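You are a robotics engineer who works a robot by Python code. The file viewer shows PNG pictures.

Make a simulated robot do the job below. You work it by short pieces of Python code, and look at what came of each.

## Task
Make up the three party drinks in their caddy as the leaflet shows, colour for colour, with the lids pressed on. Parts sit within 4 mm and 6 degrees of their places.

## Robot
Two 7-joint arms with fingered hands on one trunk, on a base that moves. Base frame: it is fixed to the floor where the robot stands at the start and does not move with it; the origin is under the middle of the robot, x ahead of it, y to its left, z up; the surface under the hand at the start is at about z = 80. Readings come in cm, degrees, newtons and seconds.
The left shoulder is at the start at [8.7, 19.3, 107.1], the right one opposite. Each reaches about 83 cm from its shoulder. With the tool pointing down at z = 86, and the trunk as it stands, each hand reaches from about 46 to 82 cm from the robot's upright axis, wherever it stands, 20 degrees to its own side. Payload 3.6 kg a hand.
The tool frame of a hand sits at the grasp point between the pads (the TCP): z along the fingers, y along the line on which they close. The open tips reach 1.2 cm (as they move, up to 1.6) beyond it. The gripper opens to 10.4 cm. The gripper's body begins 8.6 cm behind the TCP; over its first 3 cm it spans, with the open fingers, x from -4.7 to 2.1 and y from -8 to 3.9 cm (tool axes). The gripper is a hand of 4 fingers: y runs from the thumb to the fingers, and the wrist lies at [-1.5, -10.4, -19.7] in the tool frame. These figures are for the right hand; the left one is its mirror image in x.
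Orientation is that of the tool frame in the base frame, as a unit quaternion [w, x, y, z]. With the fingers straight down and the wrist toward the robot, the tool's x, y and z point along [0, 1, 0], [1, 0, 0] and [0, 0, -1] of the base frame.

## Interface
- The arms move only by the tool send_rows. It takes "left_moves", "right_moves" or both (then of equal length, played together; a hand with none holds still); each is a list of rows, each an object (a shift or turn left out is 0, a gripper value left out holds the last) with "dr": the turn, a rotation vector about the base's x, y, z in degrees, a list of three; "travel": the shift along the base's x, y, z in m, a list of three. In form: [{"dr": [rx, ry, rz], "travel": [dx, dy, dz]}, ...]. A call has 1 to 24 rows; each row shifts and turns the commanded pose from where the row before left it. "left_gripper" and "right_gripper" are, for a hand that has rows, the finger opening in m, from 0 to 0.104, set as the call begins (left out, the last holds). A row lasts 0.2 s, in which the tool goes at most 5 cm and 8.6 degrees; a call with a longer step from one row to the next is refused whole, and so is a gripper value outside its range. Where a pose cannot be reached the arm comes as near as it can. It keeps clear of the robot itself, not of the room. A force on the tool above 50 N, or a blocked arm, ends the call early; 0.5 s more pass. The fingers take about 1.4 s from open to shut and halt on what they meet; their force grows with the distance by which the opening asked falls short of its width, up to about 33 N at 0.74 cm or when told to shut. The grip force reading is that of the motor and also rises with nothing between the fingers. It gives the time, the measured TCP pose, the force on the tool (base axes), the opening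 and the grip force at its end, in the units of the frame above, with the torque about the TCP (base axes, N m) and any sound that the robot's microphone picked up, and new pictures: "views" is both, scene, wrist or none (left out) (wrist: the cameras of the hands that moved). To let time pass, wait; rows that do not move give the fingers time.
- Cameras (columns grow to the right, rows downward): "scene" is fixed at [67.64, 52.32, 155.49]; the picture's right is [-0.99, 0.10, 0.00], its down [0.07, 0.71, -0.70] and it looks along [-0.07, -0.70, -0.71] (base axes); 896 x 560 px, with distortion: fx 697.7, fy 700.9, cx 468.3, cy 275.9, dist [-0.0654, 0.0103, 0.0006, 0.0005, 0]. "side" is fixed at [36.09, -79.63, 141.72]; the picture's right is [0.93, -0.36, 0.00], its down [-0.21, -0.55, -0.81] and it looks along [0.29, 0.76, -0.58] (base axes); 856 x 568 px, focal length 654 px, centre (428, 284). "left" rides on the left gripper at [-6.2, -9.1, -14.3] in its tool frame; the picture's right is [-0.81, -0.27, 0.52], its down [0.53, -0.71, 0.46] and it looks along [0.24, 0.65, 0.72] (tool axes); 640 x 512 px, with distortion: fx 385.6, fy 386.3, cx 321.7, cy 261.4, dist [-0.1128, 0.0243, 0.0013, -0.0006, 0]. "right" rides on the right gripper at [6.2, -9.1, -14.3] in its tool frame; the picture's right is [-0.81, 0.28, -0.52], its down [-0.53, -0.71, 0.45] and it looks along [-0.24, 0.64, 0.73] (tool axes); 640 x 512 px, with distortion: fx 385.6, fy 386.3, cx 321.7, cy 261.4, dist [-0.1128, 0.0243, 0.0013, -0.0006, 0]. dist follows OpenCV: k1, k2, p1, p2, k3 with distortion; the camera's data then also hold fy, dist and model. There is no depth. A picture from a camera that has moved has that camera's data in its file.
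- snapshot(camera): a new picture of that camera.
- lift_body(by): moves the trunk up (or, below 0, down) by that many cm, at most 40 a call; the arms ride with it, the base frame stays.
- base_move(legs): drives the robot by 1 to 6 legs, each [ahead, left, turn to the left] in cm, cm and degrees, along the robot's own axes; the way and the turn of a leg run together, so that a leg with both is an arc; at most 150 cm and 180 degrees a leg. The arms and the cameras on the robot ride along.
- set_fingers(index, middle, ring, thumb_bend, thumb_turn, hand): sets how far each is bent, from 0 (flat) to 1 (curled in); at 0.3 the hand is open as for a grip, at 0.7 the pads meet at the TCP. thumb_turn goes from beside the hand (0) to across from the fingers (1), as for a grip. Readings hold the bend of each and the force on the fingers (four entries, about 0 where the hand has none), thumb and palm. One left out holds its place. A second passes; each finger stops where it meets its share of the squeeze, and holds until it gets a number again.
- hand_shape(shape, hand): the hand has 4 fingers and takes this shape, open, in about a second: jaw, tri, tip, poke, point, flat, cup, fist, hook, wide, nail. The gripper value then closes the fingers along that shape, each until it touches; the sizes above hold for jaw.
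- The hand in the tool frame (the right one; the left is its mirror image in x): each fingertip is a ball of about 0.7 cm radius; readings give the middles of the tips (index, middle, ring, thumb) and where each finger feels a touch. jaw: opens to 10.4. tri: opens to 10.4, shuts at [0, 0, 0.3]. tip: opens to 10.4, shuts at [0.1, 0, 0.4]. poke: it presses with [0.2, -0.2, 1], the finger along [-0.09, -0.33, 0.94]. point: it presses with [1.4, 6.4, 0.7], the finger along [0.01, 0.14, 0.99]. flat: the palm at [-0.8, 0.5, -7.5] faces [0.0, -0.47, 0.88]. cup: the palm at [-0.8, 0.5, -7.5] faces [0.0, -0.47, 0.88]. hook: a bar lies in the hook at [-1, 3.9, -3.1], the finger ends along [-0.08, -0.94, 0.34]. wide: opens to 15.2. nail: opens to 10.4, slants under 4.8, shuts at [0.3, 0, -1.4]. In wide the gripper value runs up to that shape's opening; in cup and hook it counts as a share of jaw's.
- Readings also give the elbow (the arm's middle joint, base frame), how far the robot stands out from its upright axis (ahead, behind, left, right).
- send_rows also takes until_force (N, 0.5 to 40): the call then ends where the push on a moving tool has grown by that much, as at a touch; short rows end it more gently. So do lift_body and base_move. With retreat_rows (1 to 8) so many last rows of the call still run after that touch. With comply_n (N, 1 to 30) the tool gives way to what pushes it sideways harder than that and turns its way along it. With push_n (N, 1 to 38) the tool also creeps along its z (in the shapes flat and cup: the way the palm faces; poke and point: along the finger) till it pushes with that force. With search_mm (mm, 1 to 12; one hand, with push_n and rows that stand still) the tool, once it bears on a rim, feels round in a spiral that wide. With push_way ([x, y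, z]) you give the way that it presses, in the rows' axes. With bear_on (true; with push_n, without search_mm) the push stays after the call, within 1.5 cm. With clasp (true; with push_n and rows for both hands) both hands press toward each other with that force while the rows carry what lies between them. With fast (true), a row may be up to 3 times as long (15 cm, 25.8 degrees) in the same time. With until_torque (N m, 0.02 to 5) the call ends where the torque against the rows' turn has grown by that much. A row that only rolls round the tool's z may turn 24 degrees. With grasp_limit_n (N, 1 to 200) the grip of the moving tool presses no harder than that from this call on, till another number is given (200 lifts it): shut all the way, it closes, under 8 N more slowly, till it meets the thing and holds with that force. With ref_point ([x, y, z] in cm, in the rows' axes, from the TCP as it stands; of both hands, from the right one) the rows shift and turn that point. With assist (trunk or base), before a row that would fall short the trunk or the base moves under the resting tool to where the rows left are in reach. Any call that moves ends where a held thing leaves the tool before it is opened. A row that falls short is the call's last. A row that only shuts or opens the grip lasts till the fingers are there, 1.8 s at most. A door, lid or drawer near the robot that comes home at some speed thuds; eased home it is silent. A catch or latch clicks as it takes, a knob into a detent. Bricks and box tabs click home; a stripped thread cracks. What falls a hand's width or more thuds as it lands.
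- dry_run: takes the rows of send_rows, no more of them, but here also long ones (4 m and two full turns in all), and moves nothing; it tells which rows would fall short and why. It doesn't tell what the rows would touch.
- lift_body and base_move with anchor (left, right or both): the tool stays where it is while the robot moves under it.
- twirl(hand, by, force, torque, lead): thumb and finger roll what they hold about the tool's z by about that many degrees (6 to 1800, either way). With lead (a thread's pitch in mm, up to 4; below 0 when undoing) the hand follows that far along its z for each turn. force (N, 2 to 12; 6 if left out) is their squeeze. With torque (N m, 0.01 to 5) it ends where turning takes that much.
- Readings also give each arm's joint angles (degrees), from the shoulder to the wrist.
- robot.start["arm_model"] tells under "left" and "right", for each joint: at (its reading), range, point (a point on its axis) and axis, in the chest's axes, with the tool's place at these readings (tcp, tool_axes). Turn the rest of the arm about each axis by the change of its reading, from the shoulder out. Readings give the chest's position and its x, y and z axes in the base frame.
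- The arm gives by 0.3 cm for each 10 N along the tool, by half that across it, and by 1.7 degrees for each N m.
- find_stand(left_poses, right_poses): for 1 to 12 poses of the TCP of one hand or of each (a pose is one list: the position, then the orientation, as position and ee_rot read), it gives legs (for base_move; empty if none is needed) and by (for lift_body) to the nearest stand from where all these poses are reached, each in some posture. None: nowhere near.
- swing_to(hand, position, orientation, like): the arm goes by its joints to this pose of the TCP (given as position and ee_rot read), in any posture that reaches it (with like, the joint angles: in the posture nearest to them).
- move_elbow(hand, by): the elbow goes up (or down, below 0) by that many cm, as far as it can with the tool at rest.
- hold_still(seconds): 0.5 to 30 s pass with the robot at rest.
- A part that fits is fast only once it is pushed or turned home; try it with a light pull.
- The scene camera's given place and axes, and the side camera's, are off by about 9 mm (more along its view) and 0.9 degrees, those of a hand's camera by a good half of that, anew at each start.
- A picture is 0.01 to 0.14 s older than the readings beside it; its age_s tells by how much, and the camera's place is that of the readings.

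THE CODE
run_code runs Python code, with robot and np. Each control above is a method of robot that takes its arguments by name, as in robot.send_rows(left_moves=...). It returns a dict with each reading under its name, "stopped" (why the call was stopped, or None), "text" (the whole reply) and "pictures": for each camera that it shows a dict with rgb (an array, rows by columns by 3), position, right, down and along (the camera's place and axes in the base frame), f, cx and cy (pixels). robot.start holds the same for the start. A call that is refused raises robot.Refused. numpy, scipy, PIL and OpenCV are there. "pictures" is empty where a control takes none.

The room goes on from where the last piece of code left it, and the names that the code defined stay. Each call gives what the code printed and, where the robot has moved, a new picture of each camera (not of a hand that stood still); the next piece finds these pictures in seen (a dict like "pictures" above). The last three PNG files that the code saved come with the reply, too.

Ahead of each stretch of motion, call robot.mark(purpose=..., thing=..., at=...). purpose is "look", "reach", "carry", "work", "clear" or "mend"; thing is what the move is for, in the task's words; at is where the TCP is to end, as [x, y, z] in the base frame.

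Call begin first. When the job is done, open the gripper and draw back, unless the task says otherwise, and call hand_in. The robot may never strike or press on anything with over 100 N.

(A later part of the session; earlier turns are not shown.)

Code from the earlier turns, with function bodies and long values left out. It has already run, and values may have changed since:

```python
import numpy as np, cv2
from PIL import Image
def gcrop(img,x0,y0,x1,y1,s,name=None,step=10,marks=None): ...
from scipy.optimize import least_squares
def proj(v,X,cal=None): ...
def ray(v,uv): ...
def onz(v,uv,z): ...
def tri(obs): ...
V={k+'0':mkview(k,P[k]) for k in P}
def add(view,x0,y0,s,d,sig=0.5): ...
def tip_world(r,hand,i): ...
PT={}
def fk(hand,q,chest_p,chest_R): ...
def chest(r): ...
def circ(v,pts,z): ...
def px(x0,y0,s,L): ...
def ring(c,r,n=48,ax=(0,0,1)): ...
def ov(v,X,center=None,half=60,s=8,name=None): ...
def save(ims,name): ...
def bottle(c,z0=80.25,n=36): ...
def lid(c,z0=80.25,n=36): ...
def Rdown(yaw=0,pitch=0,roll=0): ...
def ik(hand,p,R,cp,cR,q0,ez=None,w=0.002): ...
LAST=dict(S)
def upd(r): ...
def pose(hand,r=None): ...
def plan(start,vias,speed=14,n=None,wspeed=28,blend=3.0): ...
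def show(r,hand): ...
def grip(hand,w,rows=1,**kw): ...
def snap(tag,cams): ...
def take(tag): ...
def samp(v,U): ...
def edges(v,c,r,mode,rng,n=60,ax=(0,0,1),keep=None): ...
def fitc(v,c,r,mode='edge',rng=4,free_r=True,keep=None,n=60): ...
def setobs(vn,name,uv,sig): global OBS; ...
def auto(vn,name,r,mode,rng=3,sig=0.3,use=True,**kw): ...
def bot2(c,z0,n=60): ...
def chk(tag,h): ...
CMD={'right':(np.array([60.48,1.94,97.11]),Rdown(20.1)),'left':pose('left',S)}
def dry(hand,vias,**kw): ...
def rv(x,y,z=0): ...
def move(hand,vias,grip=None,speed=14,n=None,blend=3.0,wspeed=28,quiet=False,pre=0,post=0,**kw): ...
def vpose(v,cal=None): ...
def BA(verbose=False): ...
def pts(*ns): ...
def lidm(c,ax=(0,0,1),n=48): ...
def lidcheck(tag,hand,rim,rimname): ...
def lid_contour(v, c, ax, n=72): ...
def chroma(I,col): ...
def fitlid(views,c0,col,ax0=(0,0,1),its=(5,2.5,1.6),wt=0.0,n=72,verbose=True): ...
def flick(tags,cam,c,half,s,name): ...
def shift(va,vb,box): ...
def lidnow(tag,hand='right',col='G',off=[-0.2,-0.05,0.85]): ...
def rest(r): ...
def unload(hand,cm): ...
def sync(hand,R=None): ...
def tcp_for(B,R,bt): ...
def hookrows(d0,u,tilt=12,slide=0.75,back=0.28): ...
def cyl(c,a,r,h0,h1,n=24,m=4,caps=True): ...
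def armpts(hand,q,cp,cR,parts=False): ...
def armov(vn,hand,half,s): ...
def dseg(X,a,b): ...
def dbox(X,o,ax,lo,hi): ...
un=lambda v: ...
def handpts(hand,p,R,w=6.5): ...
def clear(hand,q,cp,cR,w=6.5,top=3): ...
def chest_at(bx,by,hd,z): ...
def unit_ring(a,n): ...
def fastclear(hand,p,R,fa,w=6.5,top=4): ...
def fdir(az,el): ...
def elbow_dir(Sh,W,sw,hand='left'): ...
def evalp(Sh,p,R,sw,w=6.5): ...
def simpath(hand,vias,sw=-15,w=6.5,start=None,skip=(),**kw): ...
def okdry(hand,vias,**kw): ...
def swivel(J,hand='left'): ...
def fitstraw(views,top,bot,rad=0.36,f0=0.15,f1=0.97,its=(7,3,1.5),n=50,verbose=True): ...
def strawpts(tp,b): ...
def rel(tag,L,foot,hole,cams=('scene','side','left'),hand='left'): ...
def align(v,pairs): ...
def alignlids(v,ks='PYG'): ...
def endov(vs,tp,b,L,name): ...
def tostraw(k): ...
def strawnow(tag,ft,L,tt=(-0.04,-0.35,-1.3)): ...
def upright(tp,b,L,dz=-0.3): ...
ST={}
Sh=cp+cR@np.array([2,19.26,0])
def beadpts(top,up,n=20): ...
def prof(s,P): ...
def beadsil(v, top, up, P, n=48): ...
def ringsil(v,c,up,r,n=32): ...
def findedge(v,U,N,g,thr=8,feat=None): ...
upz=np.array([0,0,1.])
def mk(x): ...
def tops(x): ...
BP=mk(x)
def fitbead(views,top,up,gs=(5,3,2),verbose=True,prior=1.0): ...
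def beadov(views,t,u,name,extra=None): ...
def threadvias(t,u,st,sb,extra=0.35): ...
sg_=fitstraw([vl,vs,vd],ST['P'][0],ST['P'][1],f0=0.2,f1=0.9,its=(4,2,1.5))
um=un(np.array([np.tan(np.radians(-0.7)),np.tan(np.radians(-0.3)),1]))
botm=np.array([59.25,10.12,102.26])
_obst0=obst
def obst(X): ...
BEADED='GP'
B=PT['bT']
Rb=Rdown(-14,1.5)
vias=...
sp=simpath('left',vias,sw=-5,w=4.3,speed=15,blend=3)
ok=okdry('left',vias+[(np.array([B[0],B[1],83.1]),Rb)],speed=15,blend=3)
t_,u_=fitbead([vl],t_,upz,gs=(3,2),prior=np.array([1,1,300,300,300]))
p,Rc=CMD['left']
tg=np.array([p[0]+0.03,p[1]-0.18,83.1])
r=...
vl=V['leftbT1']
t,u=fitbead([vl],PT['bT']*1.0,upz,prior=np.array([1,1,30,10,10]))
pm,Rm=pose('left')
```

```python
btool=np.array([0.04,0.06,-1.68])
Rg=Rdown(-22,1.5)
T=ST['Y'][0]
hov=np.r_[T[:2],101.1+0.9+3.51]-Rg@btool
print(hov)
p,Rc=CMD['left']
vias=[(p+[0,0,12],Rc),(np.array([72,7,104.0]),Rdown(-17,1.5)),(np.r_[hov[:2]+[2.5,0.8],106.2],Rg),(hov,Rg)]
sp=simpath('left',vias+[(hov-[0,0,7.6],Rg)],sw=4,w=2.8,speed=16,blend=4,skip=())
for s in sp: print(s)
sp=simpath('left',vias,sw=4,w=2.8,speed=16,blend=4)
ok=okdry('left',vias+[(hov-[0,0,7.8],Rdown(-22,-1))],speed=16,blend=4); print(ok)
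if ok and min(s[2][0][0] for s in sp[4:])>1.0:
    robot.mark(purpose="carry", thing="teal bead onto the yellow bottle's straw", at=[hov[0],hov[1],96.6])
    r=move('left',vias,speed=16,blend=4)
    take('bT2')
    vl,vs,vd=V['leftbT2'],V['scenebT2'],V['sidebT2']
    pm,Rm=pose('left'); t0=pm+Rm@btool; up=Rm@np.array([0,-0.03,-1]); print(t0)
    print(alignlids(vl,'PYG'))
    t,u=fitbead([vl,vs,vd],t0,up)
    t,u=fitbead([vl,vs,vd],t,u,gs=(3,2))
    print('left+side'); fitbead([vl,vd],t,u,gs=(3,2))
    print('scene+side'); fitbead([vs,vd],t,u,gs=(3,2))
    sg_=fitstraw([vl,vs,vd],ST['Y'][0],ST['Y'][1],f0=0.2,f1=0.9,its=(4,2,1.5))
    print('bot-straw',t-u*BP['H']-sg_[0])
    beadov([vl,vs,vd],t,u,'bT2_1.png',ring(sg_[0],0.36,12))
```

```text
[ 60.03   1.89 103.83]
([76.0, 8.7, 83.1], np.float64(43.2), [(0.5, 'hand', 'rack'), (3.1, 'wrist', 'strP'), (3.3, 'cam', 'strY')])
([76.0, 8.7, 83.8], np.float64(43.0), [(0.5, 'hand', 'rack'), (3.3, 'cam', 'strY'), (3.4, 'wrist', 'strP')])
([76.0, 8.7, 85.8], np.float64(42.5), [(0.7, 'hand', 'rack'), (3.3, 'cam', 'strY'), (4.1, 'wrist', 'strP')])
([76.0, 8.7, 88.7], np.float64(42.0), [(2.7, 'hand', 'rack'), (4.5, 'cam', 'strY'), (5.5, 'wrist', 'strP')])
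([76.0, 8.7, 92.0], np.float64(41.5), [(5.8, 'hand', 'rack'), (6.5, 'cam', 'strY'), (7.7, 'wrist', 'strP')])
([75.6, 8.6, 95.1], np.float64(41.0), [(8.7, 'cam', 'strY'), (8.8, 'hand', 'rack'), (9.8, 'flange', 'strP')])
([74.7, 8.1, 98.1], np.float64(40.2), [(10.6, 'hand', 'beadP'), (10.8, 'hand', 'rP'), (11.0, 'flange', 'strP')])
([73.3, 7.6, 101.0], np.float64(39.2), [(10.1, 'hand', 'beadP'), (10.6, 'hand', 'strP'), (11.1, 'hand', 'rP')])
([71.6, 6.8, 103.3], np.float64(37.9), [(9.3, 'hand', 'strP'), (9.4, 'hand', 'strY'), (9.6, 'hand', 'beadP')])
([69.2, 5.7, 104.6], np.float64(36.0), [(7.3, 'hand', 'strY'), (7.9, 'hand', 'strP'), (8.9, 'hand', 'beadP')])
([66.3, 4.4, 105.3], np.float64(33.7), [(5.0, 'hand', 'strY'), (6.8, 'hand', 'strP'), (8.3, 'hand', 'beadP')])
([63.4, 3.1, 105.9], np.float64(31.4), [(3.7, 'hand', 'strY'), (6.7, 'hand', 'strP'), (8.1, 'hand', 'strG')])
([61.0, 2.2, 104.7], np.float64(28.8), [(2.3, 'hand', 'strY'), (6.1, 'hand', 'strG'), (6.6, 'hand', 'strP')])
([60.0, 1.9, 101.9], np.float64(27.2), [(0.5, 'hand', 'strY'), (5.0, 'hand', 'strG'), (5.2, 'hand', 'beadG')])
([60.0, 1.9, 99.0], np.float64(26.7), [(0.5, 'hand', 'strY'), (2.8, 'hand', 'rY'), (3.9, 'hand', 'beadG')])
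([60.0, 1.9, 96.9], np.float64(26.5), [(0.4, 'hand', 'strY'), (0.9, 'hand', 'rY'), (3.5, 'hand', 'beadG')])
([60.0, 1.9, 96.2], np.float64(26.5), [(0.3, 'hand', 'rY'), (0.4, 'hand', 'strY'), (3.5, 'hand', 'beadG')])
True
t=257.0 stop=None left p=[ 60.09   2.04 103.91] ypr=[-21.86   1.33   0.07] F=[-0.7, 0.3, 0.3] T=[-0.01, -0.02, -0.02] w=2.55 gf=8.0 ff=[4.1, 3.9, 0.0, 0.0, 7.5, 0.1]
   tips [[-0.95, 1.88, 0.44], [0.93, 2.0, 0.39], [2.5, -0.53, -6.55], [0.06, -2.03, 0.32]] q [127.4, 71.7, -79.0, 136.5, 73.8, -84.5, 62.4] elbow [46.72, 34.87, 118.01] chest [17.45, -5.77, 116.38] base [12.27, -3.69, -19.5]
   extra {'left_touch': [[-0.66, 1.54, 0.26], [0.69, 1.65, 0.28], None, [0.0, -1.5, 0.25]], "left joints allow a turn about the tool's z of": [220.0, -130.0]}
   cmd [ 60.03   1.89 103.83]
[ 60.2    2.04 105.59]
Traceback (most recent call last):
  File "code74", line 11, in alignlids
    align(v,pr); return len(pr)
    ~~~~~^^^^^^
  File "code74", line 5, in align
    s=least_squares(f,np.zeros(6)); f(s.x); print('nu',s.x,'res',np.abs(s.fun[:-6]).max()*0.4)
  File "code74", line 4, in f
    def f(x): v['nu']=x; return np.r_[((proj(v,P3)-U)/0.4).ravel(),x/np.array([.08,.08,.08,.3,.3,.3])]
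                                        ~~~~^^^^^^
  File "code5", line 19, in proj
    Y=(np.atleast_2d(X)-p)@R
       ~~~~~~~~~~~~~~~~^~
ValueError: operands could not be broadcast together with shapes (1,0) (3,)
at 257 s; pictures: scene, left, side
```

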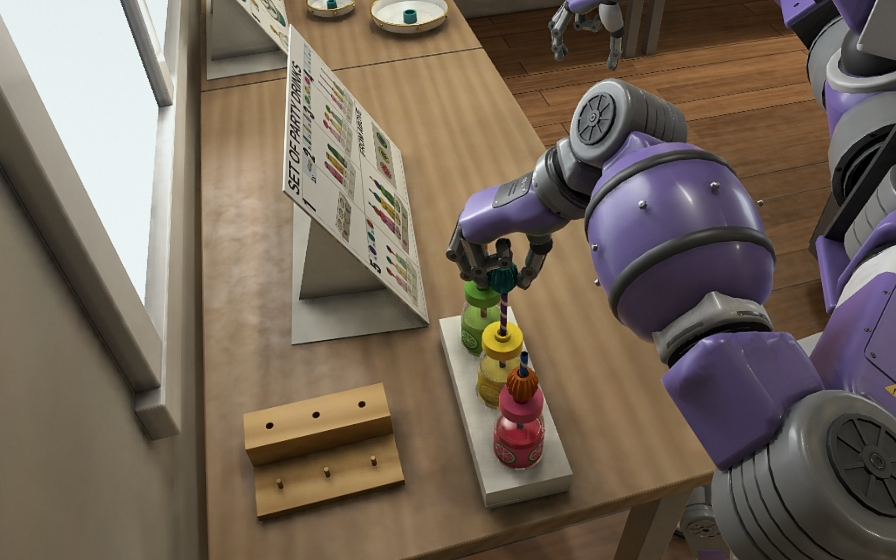

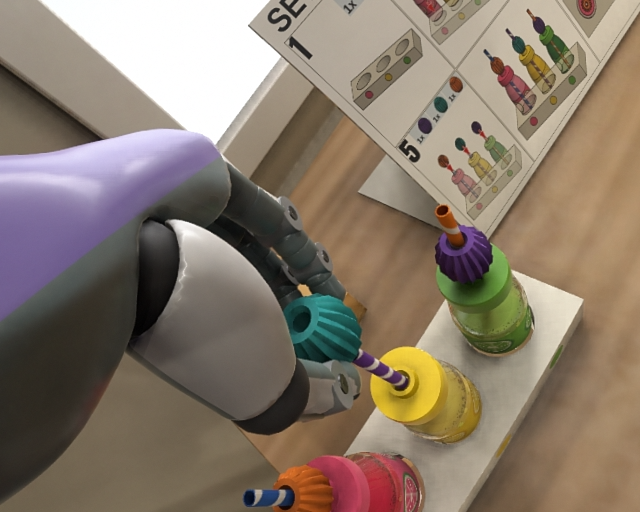

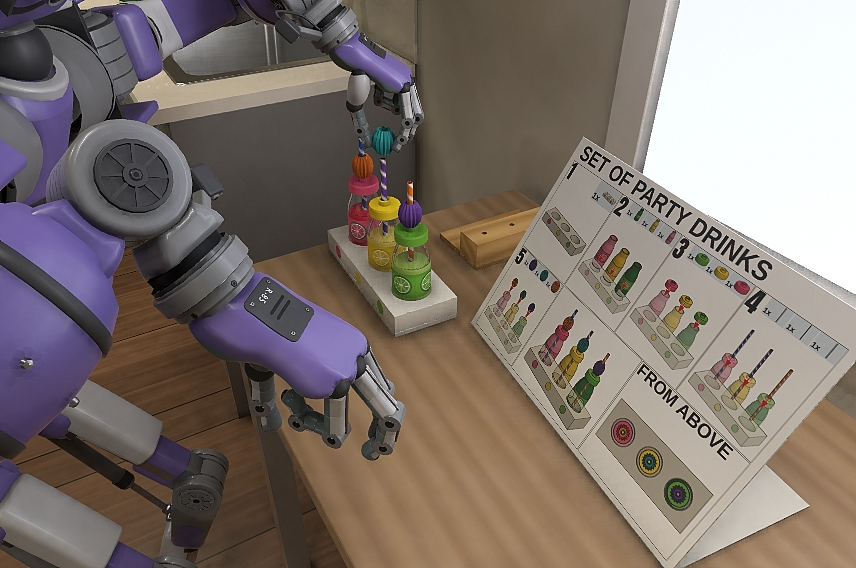

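```python
vl['nu']=np.zeros(6)
c=PT['LY']-[0,0,.68]
for rg in (5,8):
    o=fitc(vl,c,2.25,'edge',rg); print(o,o[0]-c)
o2=fitc(vl,PT['LY'],0.95,'edge',6); print(o2)
X=np.vstack([ring(c,2.25,40),ring(o[0],o[1],40),ring(PT['LG']-[0,0,.68],2.25,40)])
ov(vl,X,center=(440,330),half=100,s=4,name='bT2_0.png');
```

```text
(array([60.12,  1.89, 94.04]), np.float64(2.25), array([-567.73,  -46.53]), 0, np.float64(0.0)) [0. 0. 0.]
(array([60.12,  1.89, 94.04]), np.float64(2.25), array([-567.73,  -46.53]), 0, np.float64(0.0)) [0. 0. 0.]
(array([60.12,  1.89, 94.72]), np.float64(0.95), array([-295.34,   63.74]), 0, np.float64(0.0))
at 257 s; pictures: bT2_0.png
```

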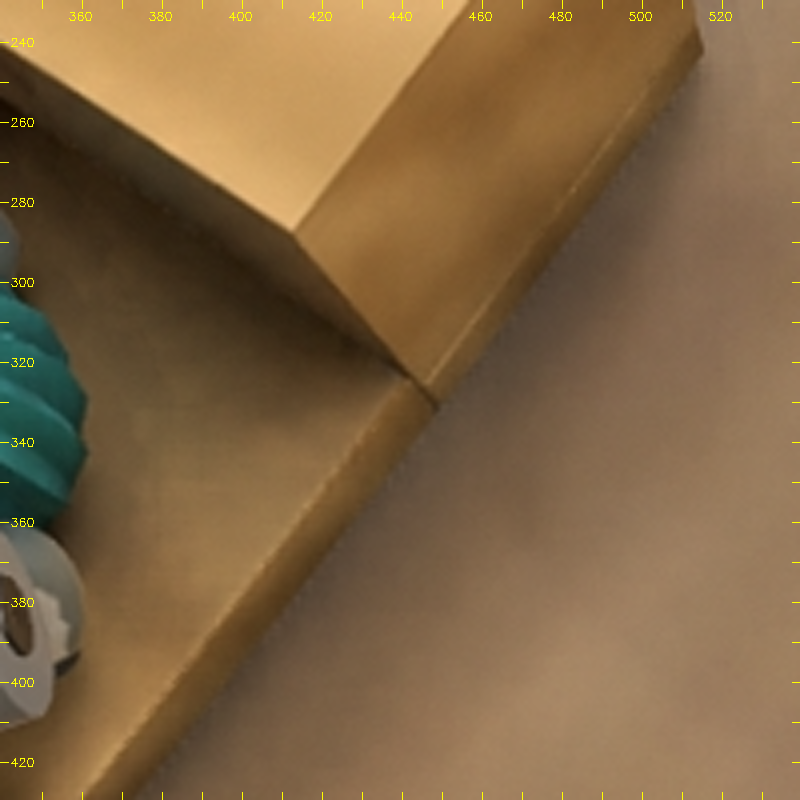

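```python
take('bT2')
vl,vs,vd=V['leftbT2'],V['scenebT2'],V['sidebT2']
pm,Rm=pose('left'); t0=pm+Rm@btool; up=Rm@np.array([0,-0.03,-1]); print(t0)
print(alignlids(vl,'YG'))
t,u=fitbead([vl,vs,vd],t0,up)
t,u=fitbead([vl,vs,vd],t,u,gs=(3,2))
print('left+side'); fitbead([vl,vd],t,u,gs=(3,2))
print('scene+side'); fitbead([vs,vd],t,u,gs=(3,2))
sg_=fitstraw([vl,vs,vd],ST['Y'][0],ST['Y'][1],f0=0.2,f1=0.9,its=(4,2,1.5))
print('bot-straw',t-u*BP['H']-sg_[0])
beadov([vl,vs,vd],t,u,'bT2_1.png',ring(sg_[0],0.36,12))
```

```text
[ 60.2    2.04 105.59]
nu [ 0.05 -0.05  0.04  0.25  0.13 -0.27] res 0.24447979685936616
2
top [ 60.33   1.89 105.49] bot [ 60.23   1.93 101.98] tilt [ 1.61 -0.67] med 0.34
top [ 60.33   1.89 105.49] bot [ 60.25   1.92 101.98] tilt [ 1.32 -0.54] med 0.34
left+side
top [ 60.32   1.89 105.5 ] bot [ 60.22   1.95 101.99] tilt [ 1.62 -0.98] med 0.31
scene+side
top [ 60.35   1.91 105.52] bot [ 60.23   1.91 102.  ] tilt [ 1.98 -0.02] med 0.29
top [ 60.09   1.92 101.1 ] bot [60.07  1.93 94.72] tilt [ 0.18 -0.06] n [49, 50, 50] med 0.2
bot-straw [ 0.16 -0.    0.88]
at 257 s; pictures: bT2_1.png
```

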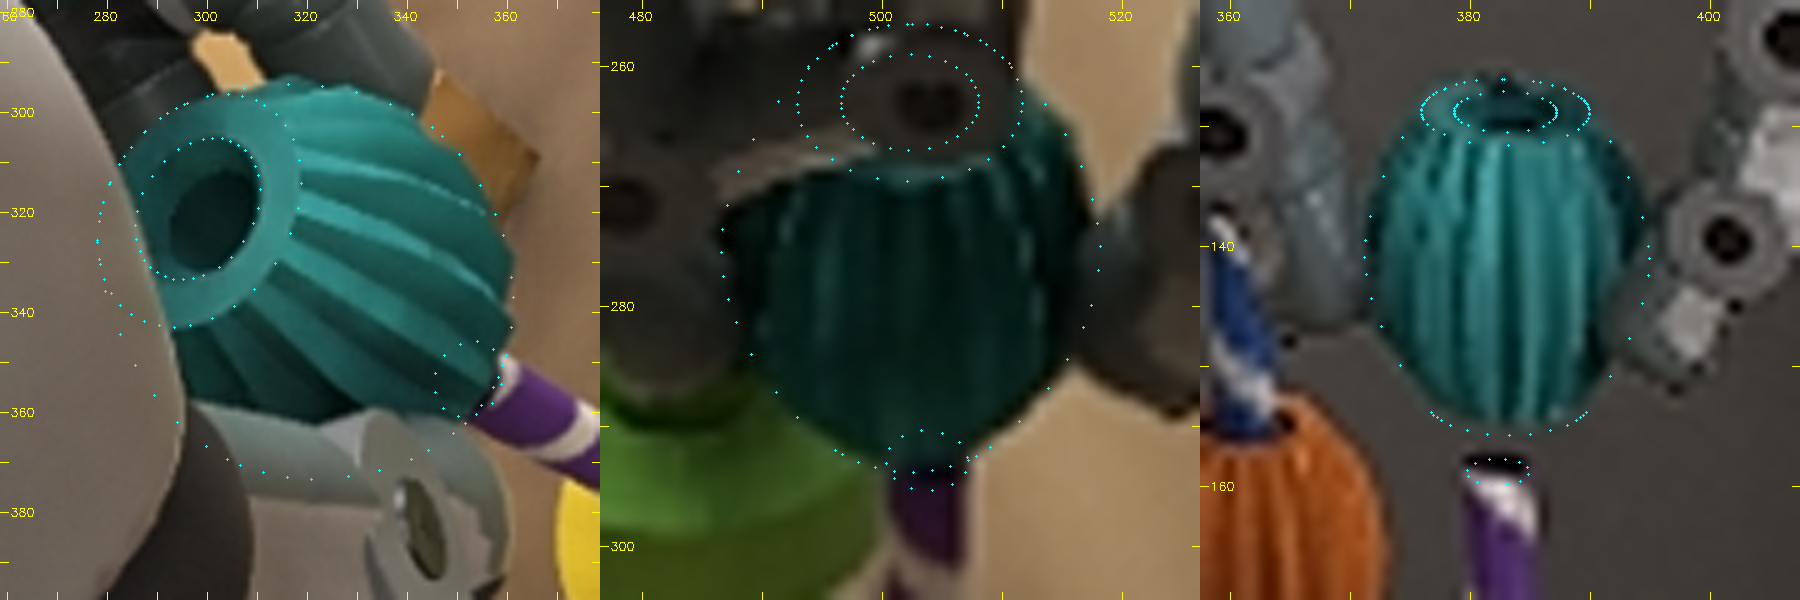

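```python
um=un(np.array([np.tan(np.radians(1.6)),np.tan(np.radians(-0.5)),1])); botm=np.array([60.235,1.92,101.99])
vias=threadvias(botm+um*BP['H'],um,sg_[0]+[0.01,-0.01,0],sg_[1]+[0.02,-0.01,0]); print([v[0] for v in vias])
if okdry('left',vias,n=18,blend=0.2):
    r=move('left',vias,n=18,blend=0.2,until_force=2.5)
```

```text
turn [-0.44 -1.51 -0.  ]
[array([ 59.84,   1.89, 103.24]), array([59.83,  1.9 , 96.21])]
t=261.2 stop=stopped in row 18 (left hand): the force on the tool changed by as much as was asked; the commanded pose now lies on the row's line, as far along as the tool got left p=[59.97  1.99 96.6 ] ypr=[-21.92   0.25   0.45] F=[0.4, 0.4, 0.9] T=[0.03, -0.03, 0.0] w=2.49 gf=7.6 ff=[4.1, 4.8, 0.0, 0.0, 7.8, 0.0]
   tips [[-0.95, 1.88, 0.44], [0.93, 2.0, 0.39], [2.51, -0.35, -6.58], [0.05, -1.93, 0.27]] q [117.3, 73.8, -86.4, 140.5, 57.3, -76.5, 67.7] elbow [45.72, 35.64, 115.46] chest [17.5, -5.75, 116.62] base [12.27, -3.69, -19.5]
   extra {'left_touch': [[-0.62, 1.5, 0.32], [0.53, 1.66, 0.26], None, [0.05, -1.52, 0.22]], "left joints allow a turn about the tool's z of": [230.0, -100.0], 'stopped in row 18 (left hand)': "the force on the tool changed by as much as was asked; the commanded pose now lies on the row's line, as far along as the tool got"}
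   cmd [59.83  1.9  96.6 ]
at 261 s; pictures: scene, left, side
```

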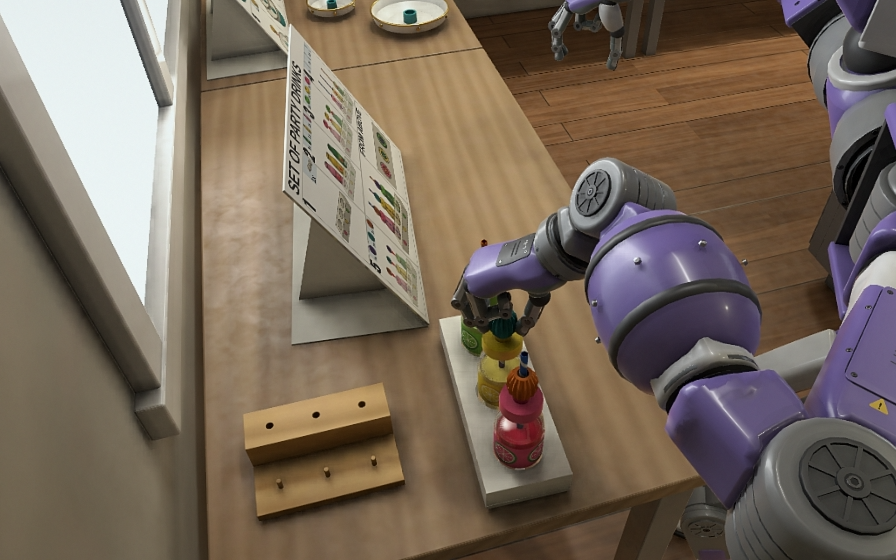

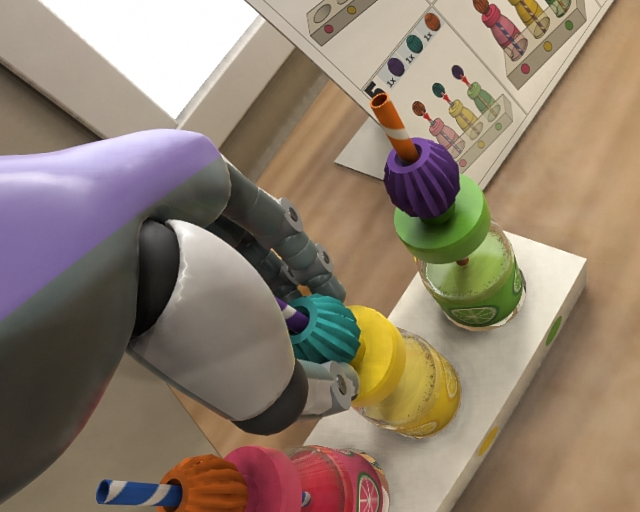

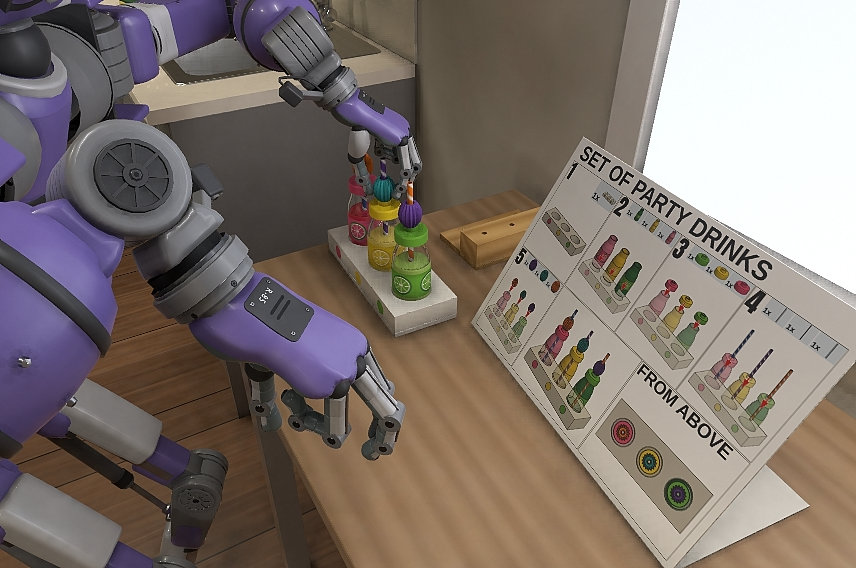

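```python
take('bT3')
p,Rc=CMD['left']
end=np.array([56.5,2.5,115.0])
vias=[(p+[0.05,0,9.5],Rc),(end,Rdown(-22,0))]
ok=okdry('left',vias,speed=15,blend=3); print(ok)
if ok:
    robot.mark(purpose="clear", thing="teal bead and the finished drinks", at=end.tolist())
    r=grip('left',4.6)
    r=move('left',vias,speed=15,blend=3)
```

```text
True
t=262.7 stop=None left p=[59.97  1.98 96.59] ypr=[-21.92   0.25   0.45] F=[-0.5, 0.1, 0.4] T=[0.03, 0.0, 0.0] w=4.62 gf=0.0 ff=[0.1, 0.1, 0.1, 0.0, 0.1, 0.0]
   tips [[-0.8, 2.95, 0.41], [0.93, 3.03, 0.39], [2.44, -0.73, -5.63], [0.02, -3.06, 0.31]] q [117.3, 73.8, -86.4, 140.5, 57.3, -76.5, 67.7] elbow [45.72, 35.64, 115.46] chest [17.51, -5.75, 116.62] base [12.27, -3.69, -19.5]
   extra {'left_mean force': [0.11, -0.05, 0.34], 'right_mean force': [-0.25, 0.07, -0.04], "left joints allow a turn about the tool's z of": [230.0, -100.0]}
t=264.9 stop=None left p=[ 56.56   2.7  114.72] ypr=[-21.86   0.     0.  ] F=[-0.6, -0.1, 0.2] T=[0.01, -0.02, -0.01] w=4.62 gf=0.0 ff=[0.1, 0.0, 0.0, 0.0, 0.0, 0.0]
   tips [[-0.8, 2.95, 0.41], [0.93, 3.03, 0.39], [2.44, -0.77, -5.54], [0.02, -3.06, 0.31]] q [141.5, 68.1, -69.1, 132.7, 91.7, -97.5, 61.9] elbow [46.44, 34.14, 121.86] chest [17.48, -5.69, 116.43] base [12.27, -3.69, -19.5]
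   extra {"left joints allow a turn about the tool's z of": [180.0, -70.0]}
   cmd [ 56.5   2.5 115. ]
at 265 s; pictures: scene, left, side
```

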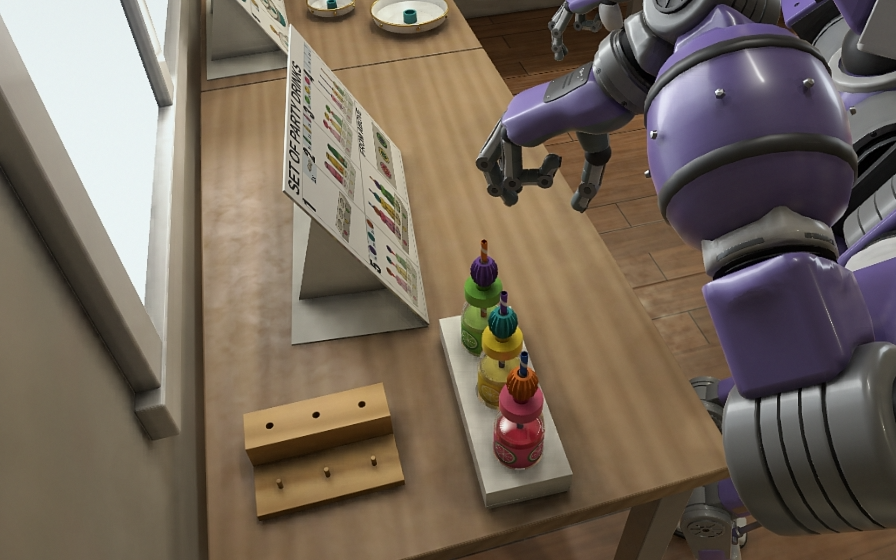

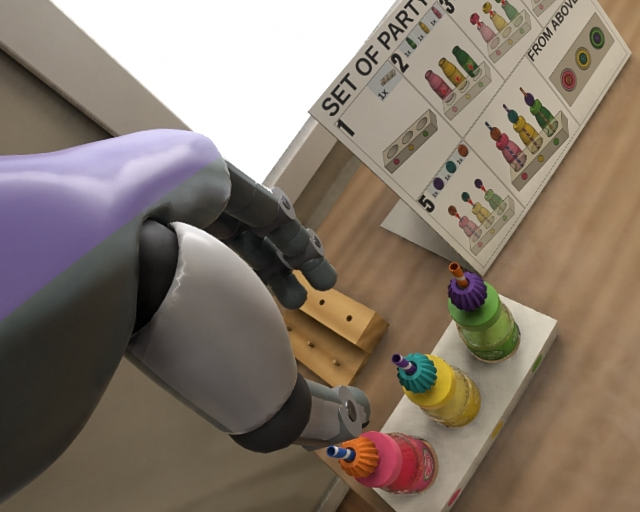

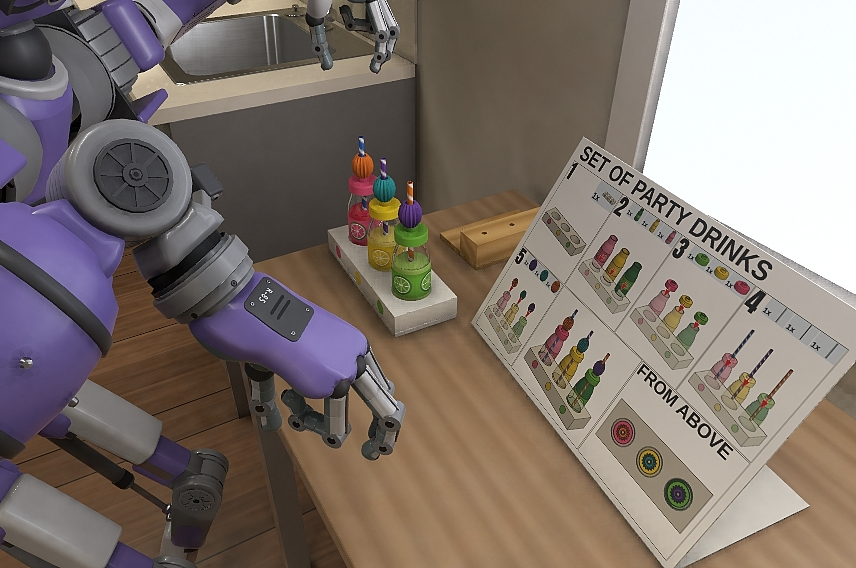

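```python
take('fin')
vl,vs,vd=V['leftfin'],V['scenefin'],V['sidefin']
for k in 'PYG':
    L=PT['L'+k]; print(k,'lid',L,'hole',PT['h'+k],'rim',PT['r'+k])
    t,u=fitbead([vs,vd],L+[0,0,3.51],upz,gs=(3,2)); print('   bead foot - collar',t-u*BP['H']-L)
    s_=fitstraw([vs,vd],np.r_[L[:2],101.1],L,f0=0.05,f1=0.4,its=(4,2,1.5))
    o=fitc(vs,L-[0,0,.68],2.25,'edge',3); print('   lid shift',o[0]-(L-[0,0,.68]),round(o[1],2),o[3])
a=gcrop(vd['rgb'],320,120,470,345,4); b=gcrop(vd['rgb'],475,235,745,535,3); 
save([a,b],'fin_1.png')
c=gcrop(V['leftbP3']['rgb'],330,0,590,270,4,'fin_2.png')
```

```text
P lid [59.25 10.23 94.72] hole [59.21 10.16 83.93] rim [59.34 10.32 93.76]
top [59.29 10.3  98.24] bot [59.24 10.3  94.72] tilt [0.79 0.14] med 0.23
   bead foot - collar [-0.01  0.07  0.  ]
top [ 58.35   6.69 101.1 ] bot [61.38 18.84 94.72] tilt [ -27.24 -109.1 ] n [43, 50] med 0.13
   lid shift [-0.05  0.    0.  ] 2.31 51
Y lid [60.12  1.89 94.72] hole [60.27  2.01 83.93] rim [60.34  1.98 93.75]
top [60.16  1.97 98.23] bot [60.1   1.93 94.71] tilt [0.83 0.78] med 0.25
   bead foot - collar [-0.02  0.04 -0.01]
top [ 59.93   1.12 101.1 ] bot [60.43  3.32 94.72] tilt [ -4.48 -19.73] n [50, 50] med 0.18
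   lid shift [0.   0.01 0.  ] 2.28 42
G lid [61.39 -6.17 94.72] hole [61.33 -6.14 83.94] rim [61.42 -6.17 93.75]
top [61.29 -6.11 98.24] bot [61.24 -6.16 94.72] tilt [0.78 0.83] med 0.21
   bead foot - collar [-0.15  0.01  0.  ]
top [ 61.22  -6.54 101.1 ] bot [61.4  -5.79 94.72] tilt [-1.64 -6.76] n [50, 50] med 0.09
   lid shift [-0.02  0.04  0.  ] 2.26 46
at 265 s; pictures: fin_1.png, fin_2.png
```

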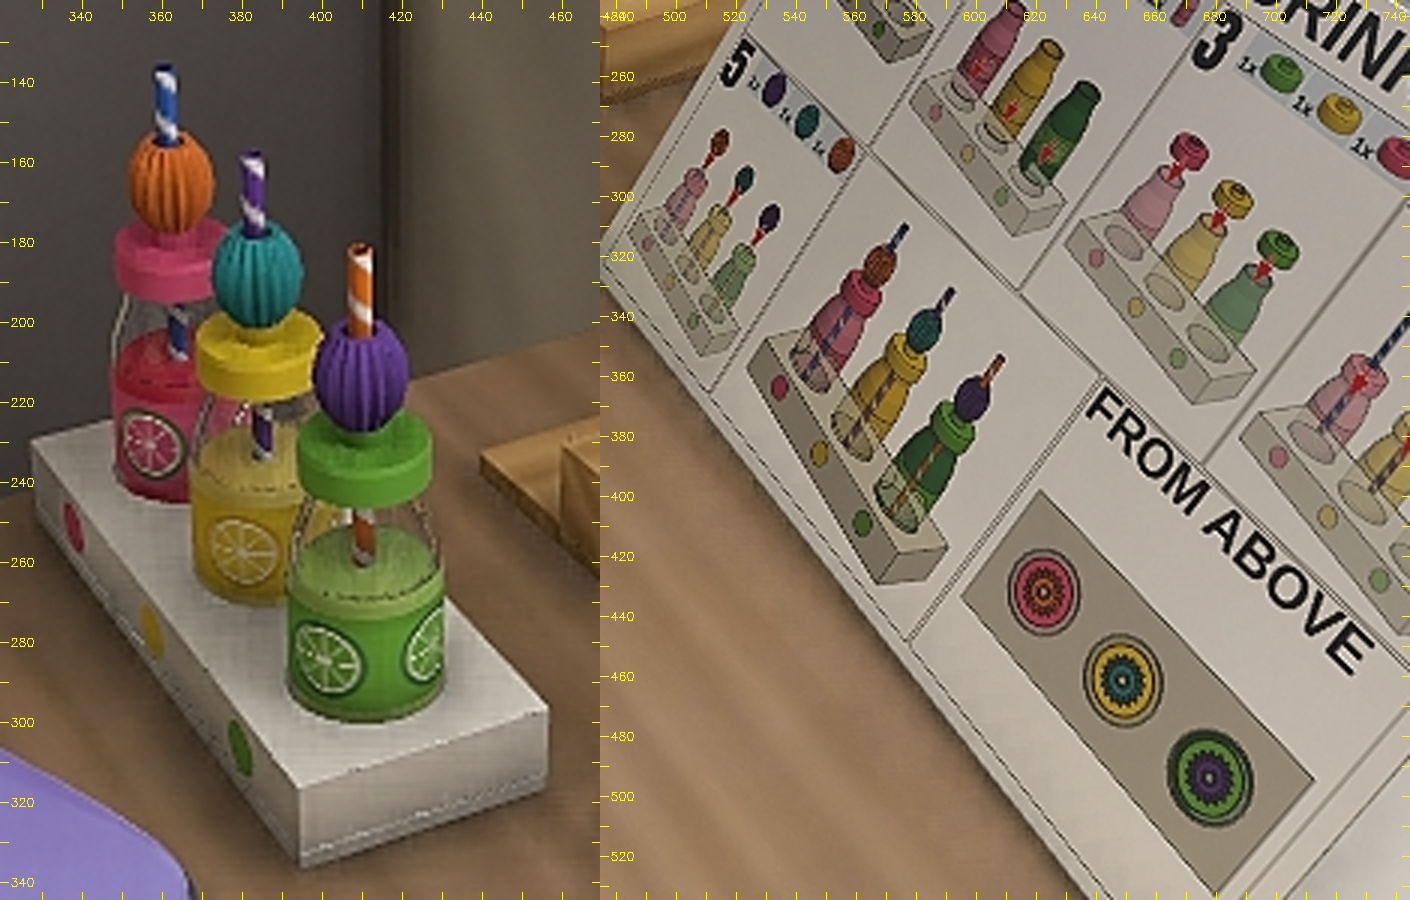

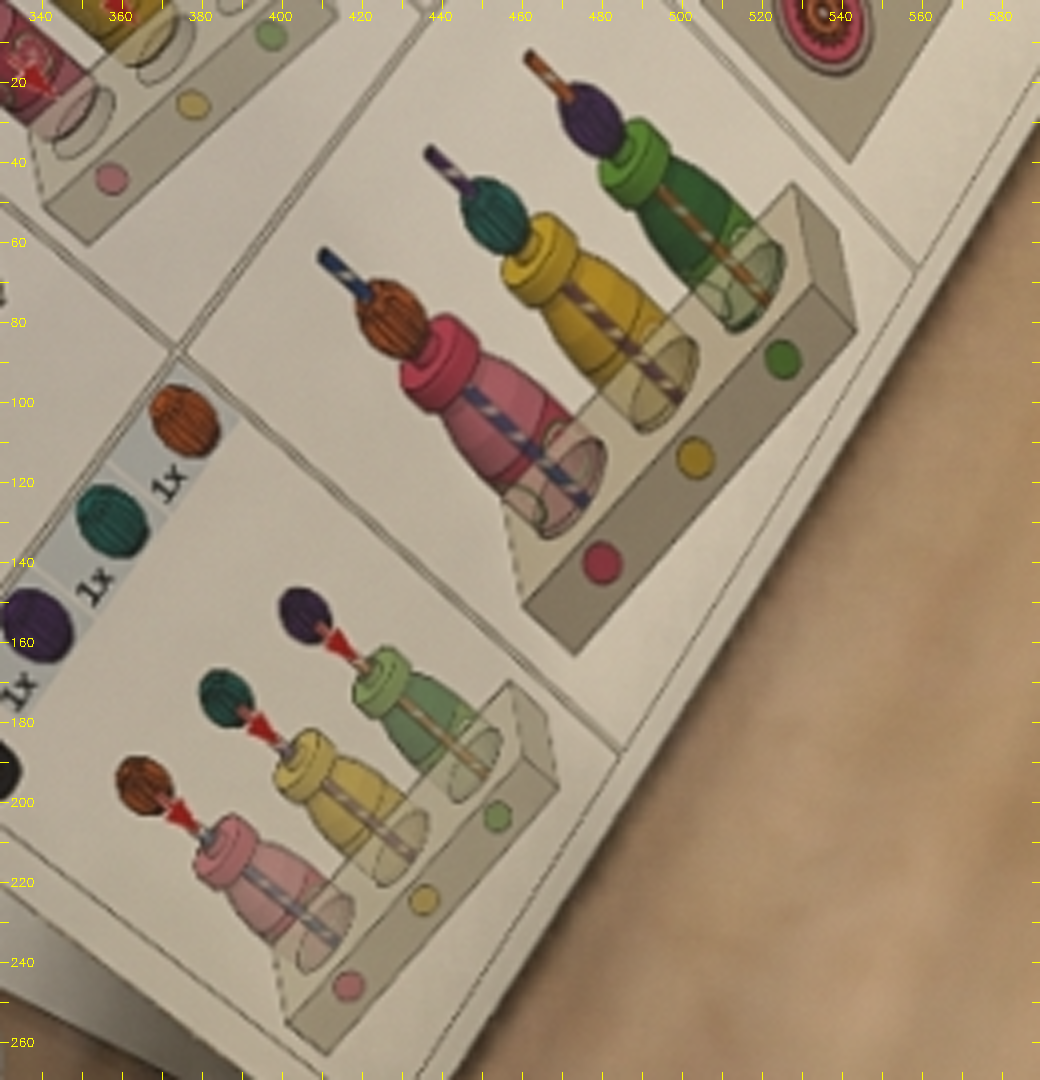

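```python
vl['nu']=np.zeros(6)
pr=[]
for k in 'PYG':
    L=PT['L'+k]; t,u=fitbead([vs,vd],L+[0,0,3.51],upz,gs=(3,2),verbose=False)
    t2,u2=fitbead([vl],t,u,gs=(4,2),verbose=False,prior=np.array([1,1,100,100,100])); pr.append((t-u*1.75,proj(vl,t2-u2*1.75)))
align(vl,pr)
ims=[]
for k in 'PYG':
    L=PT['L'+k]
    x_=np.r_[L[:2],101.1]
    def ft(y): return np.concatenate([((ringsil(v,y,upz,0.36,16)[0]-e_)*N_).sum(1)[ok_] for v,e_,N_,ok_ in EE]+[0.5*(y-x_)])
    y_=x_.copy()
    for g_ in (3,2,1.5):
        EE=[]
        for v in (vl,vs,vd):
            U_,N_=ringsil(v,y_,upz,0.36,16); e_,ok_=findedge(v,U_,N_,g_); dn=un(proj(v,y_-[0,0,1])-proj(v,y_)); EE.append((v,e_,N_,ok_&(N_@dn<0.15)))
        y_=least_squares(ft,y_,loss='cauchy',f_scale=0.5).x
    print(k,'straw top - collar',y_-L,'tilt deg',np.degrees(np.linalg.norm((y_-L)[:2])/19.7).round(1))
    ims.append(np.vstack([ov(v,ring(y_,0.36,12),center=y_,half=20,s=7) for v in (vl,vs,vd)]))
Image.fromarray(np.hstack(ims)).save('fin_3.png')
```

```text
nu [ 0.02 -0.03  0.01  0.27  0.11 -0.02] res 0.29103511600527554
P straw top - collar [-0.    0.03  6.38] tilt deg 0.1
Y straw top - collar [-0.01  0.14  6.41] tilt deg 0.4
G straw top - collar [-0.11 -0.12  6.28] tilt deg 0.5
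at 265 s; pictures: fin_3.png
```

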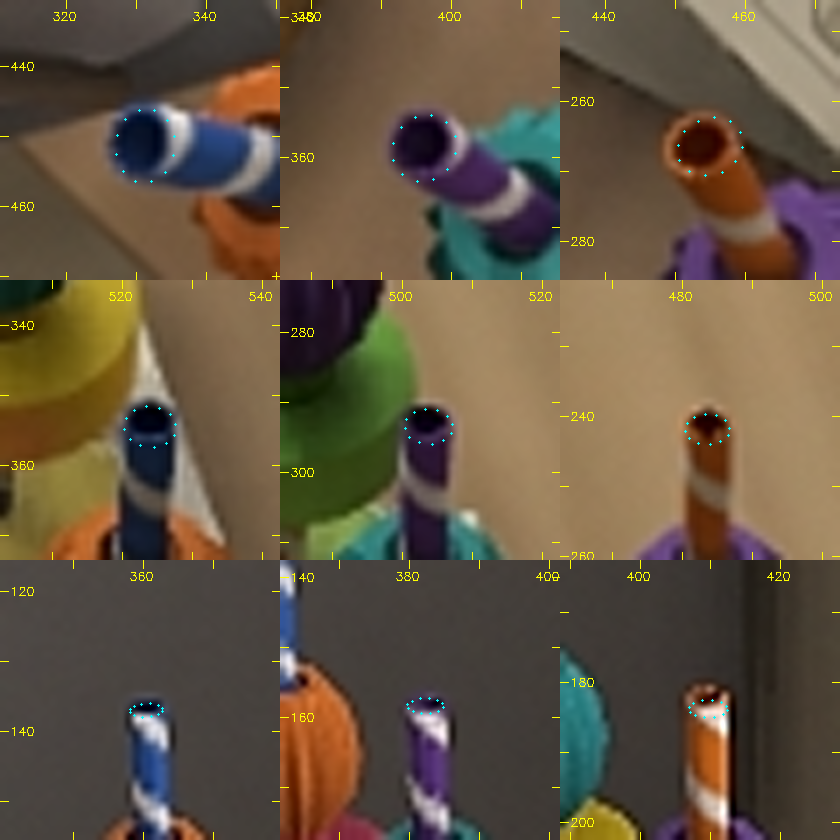

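Request:
hand_in()

```text
Handed in.
```

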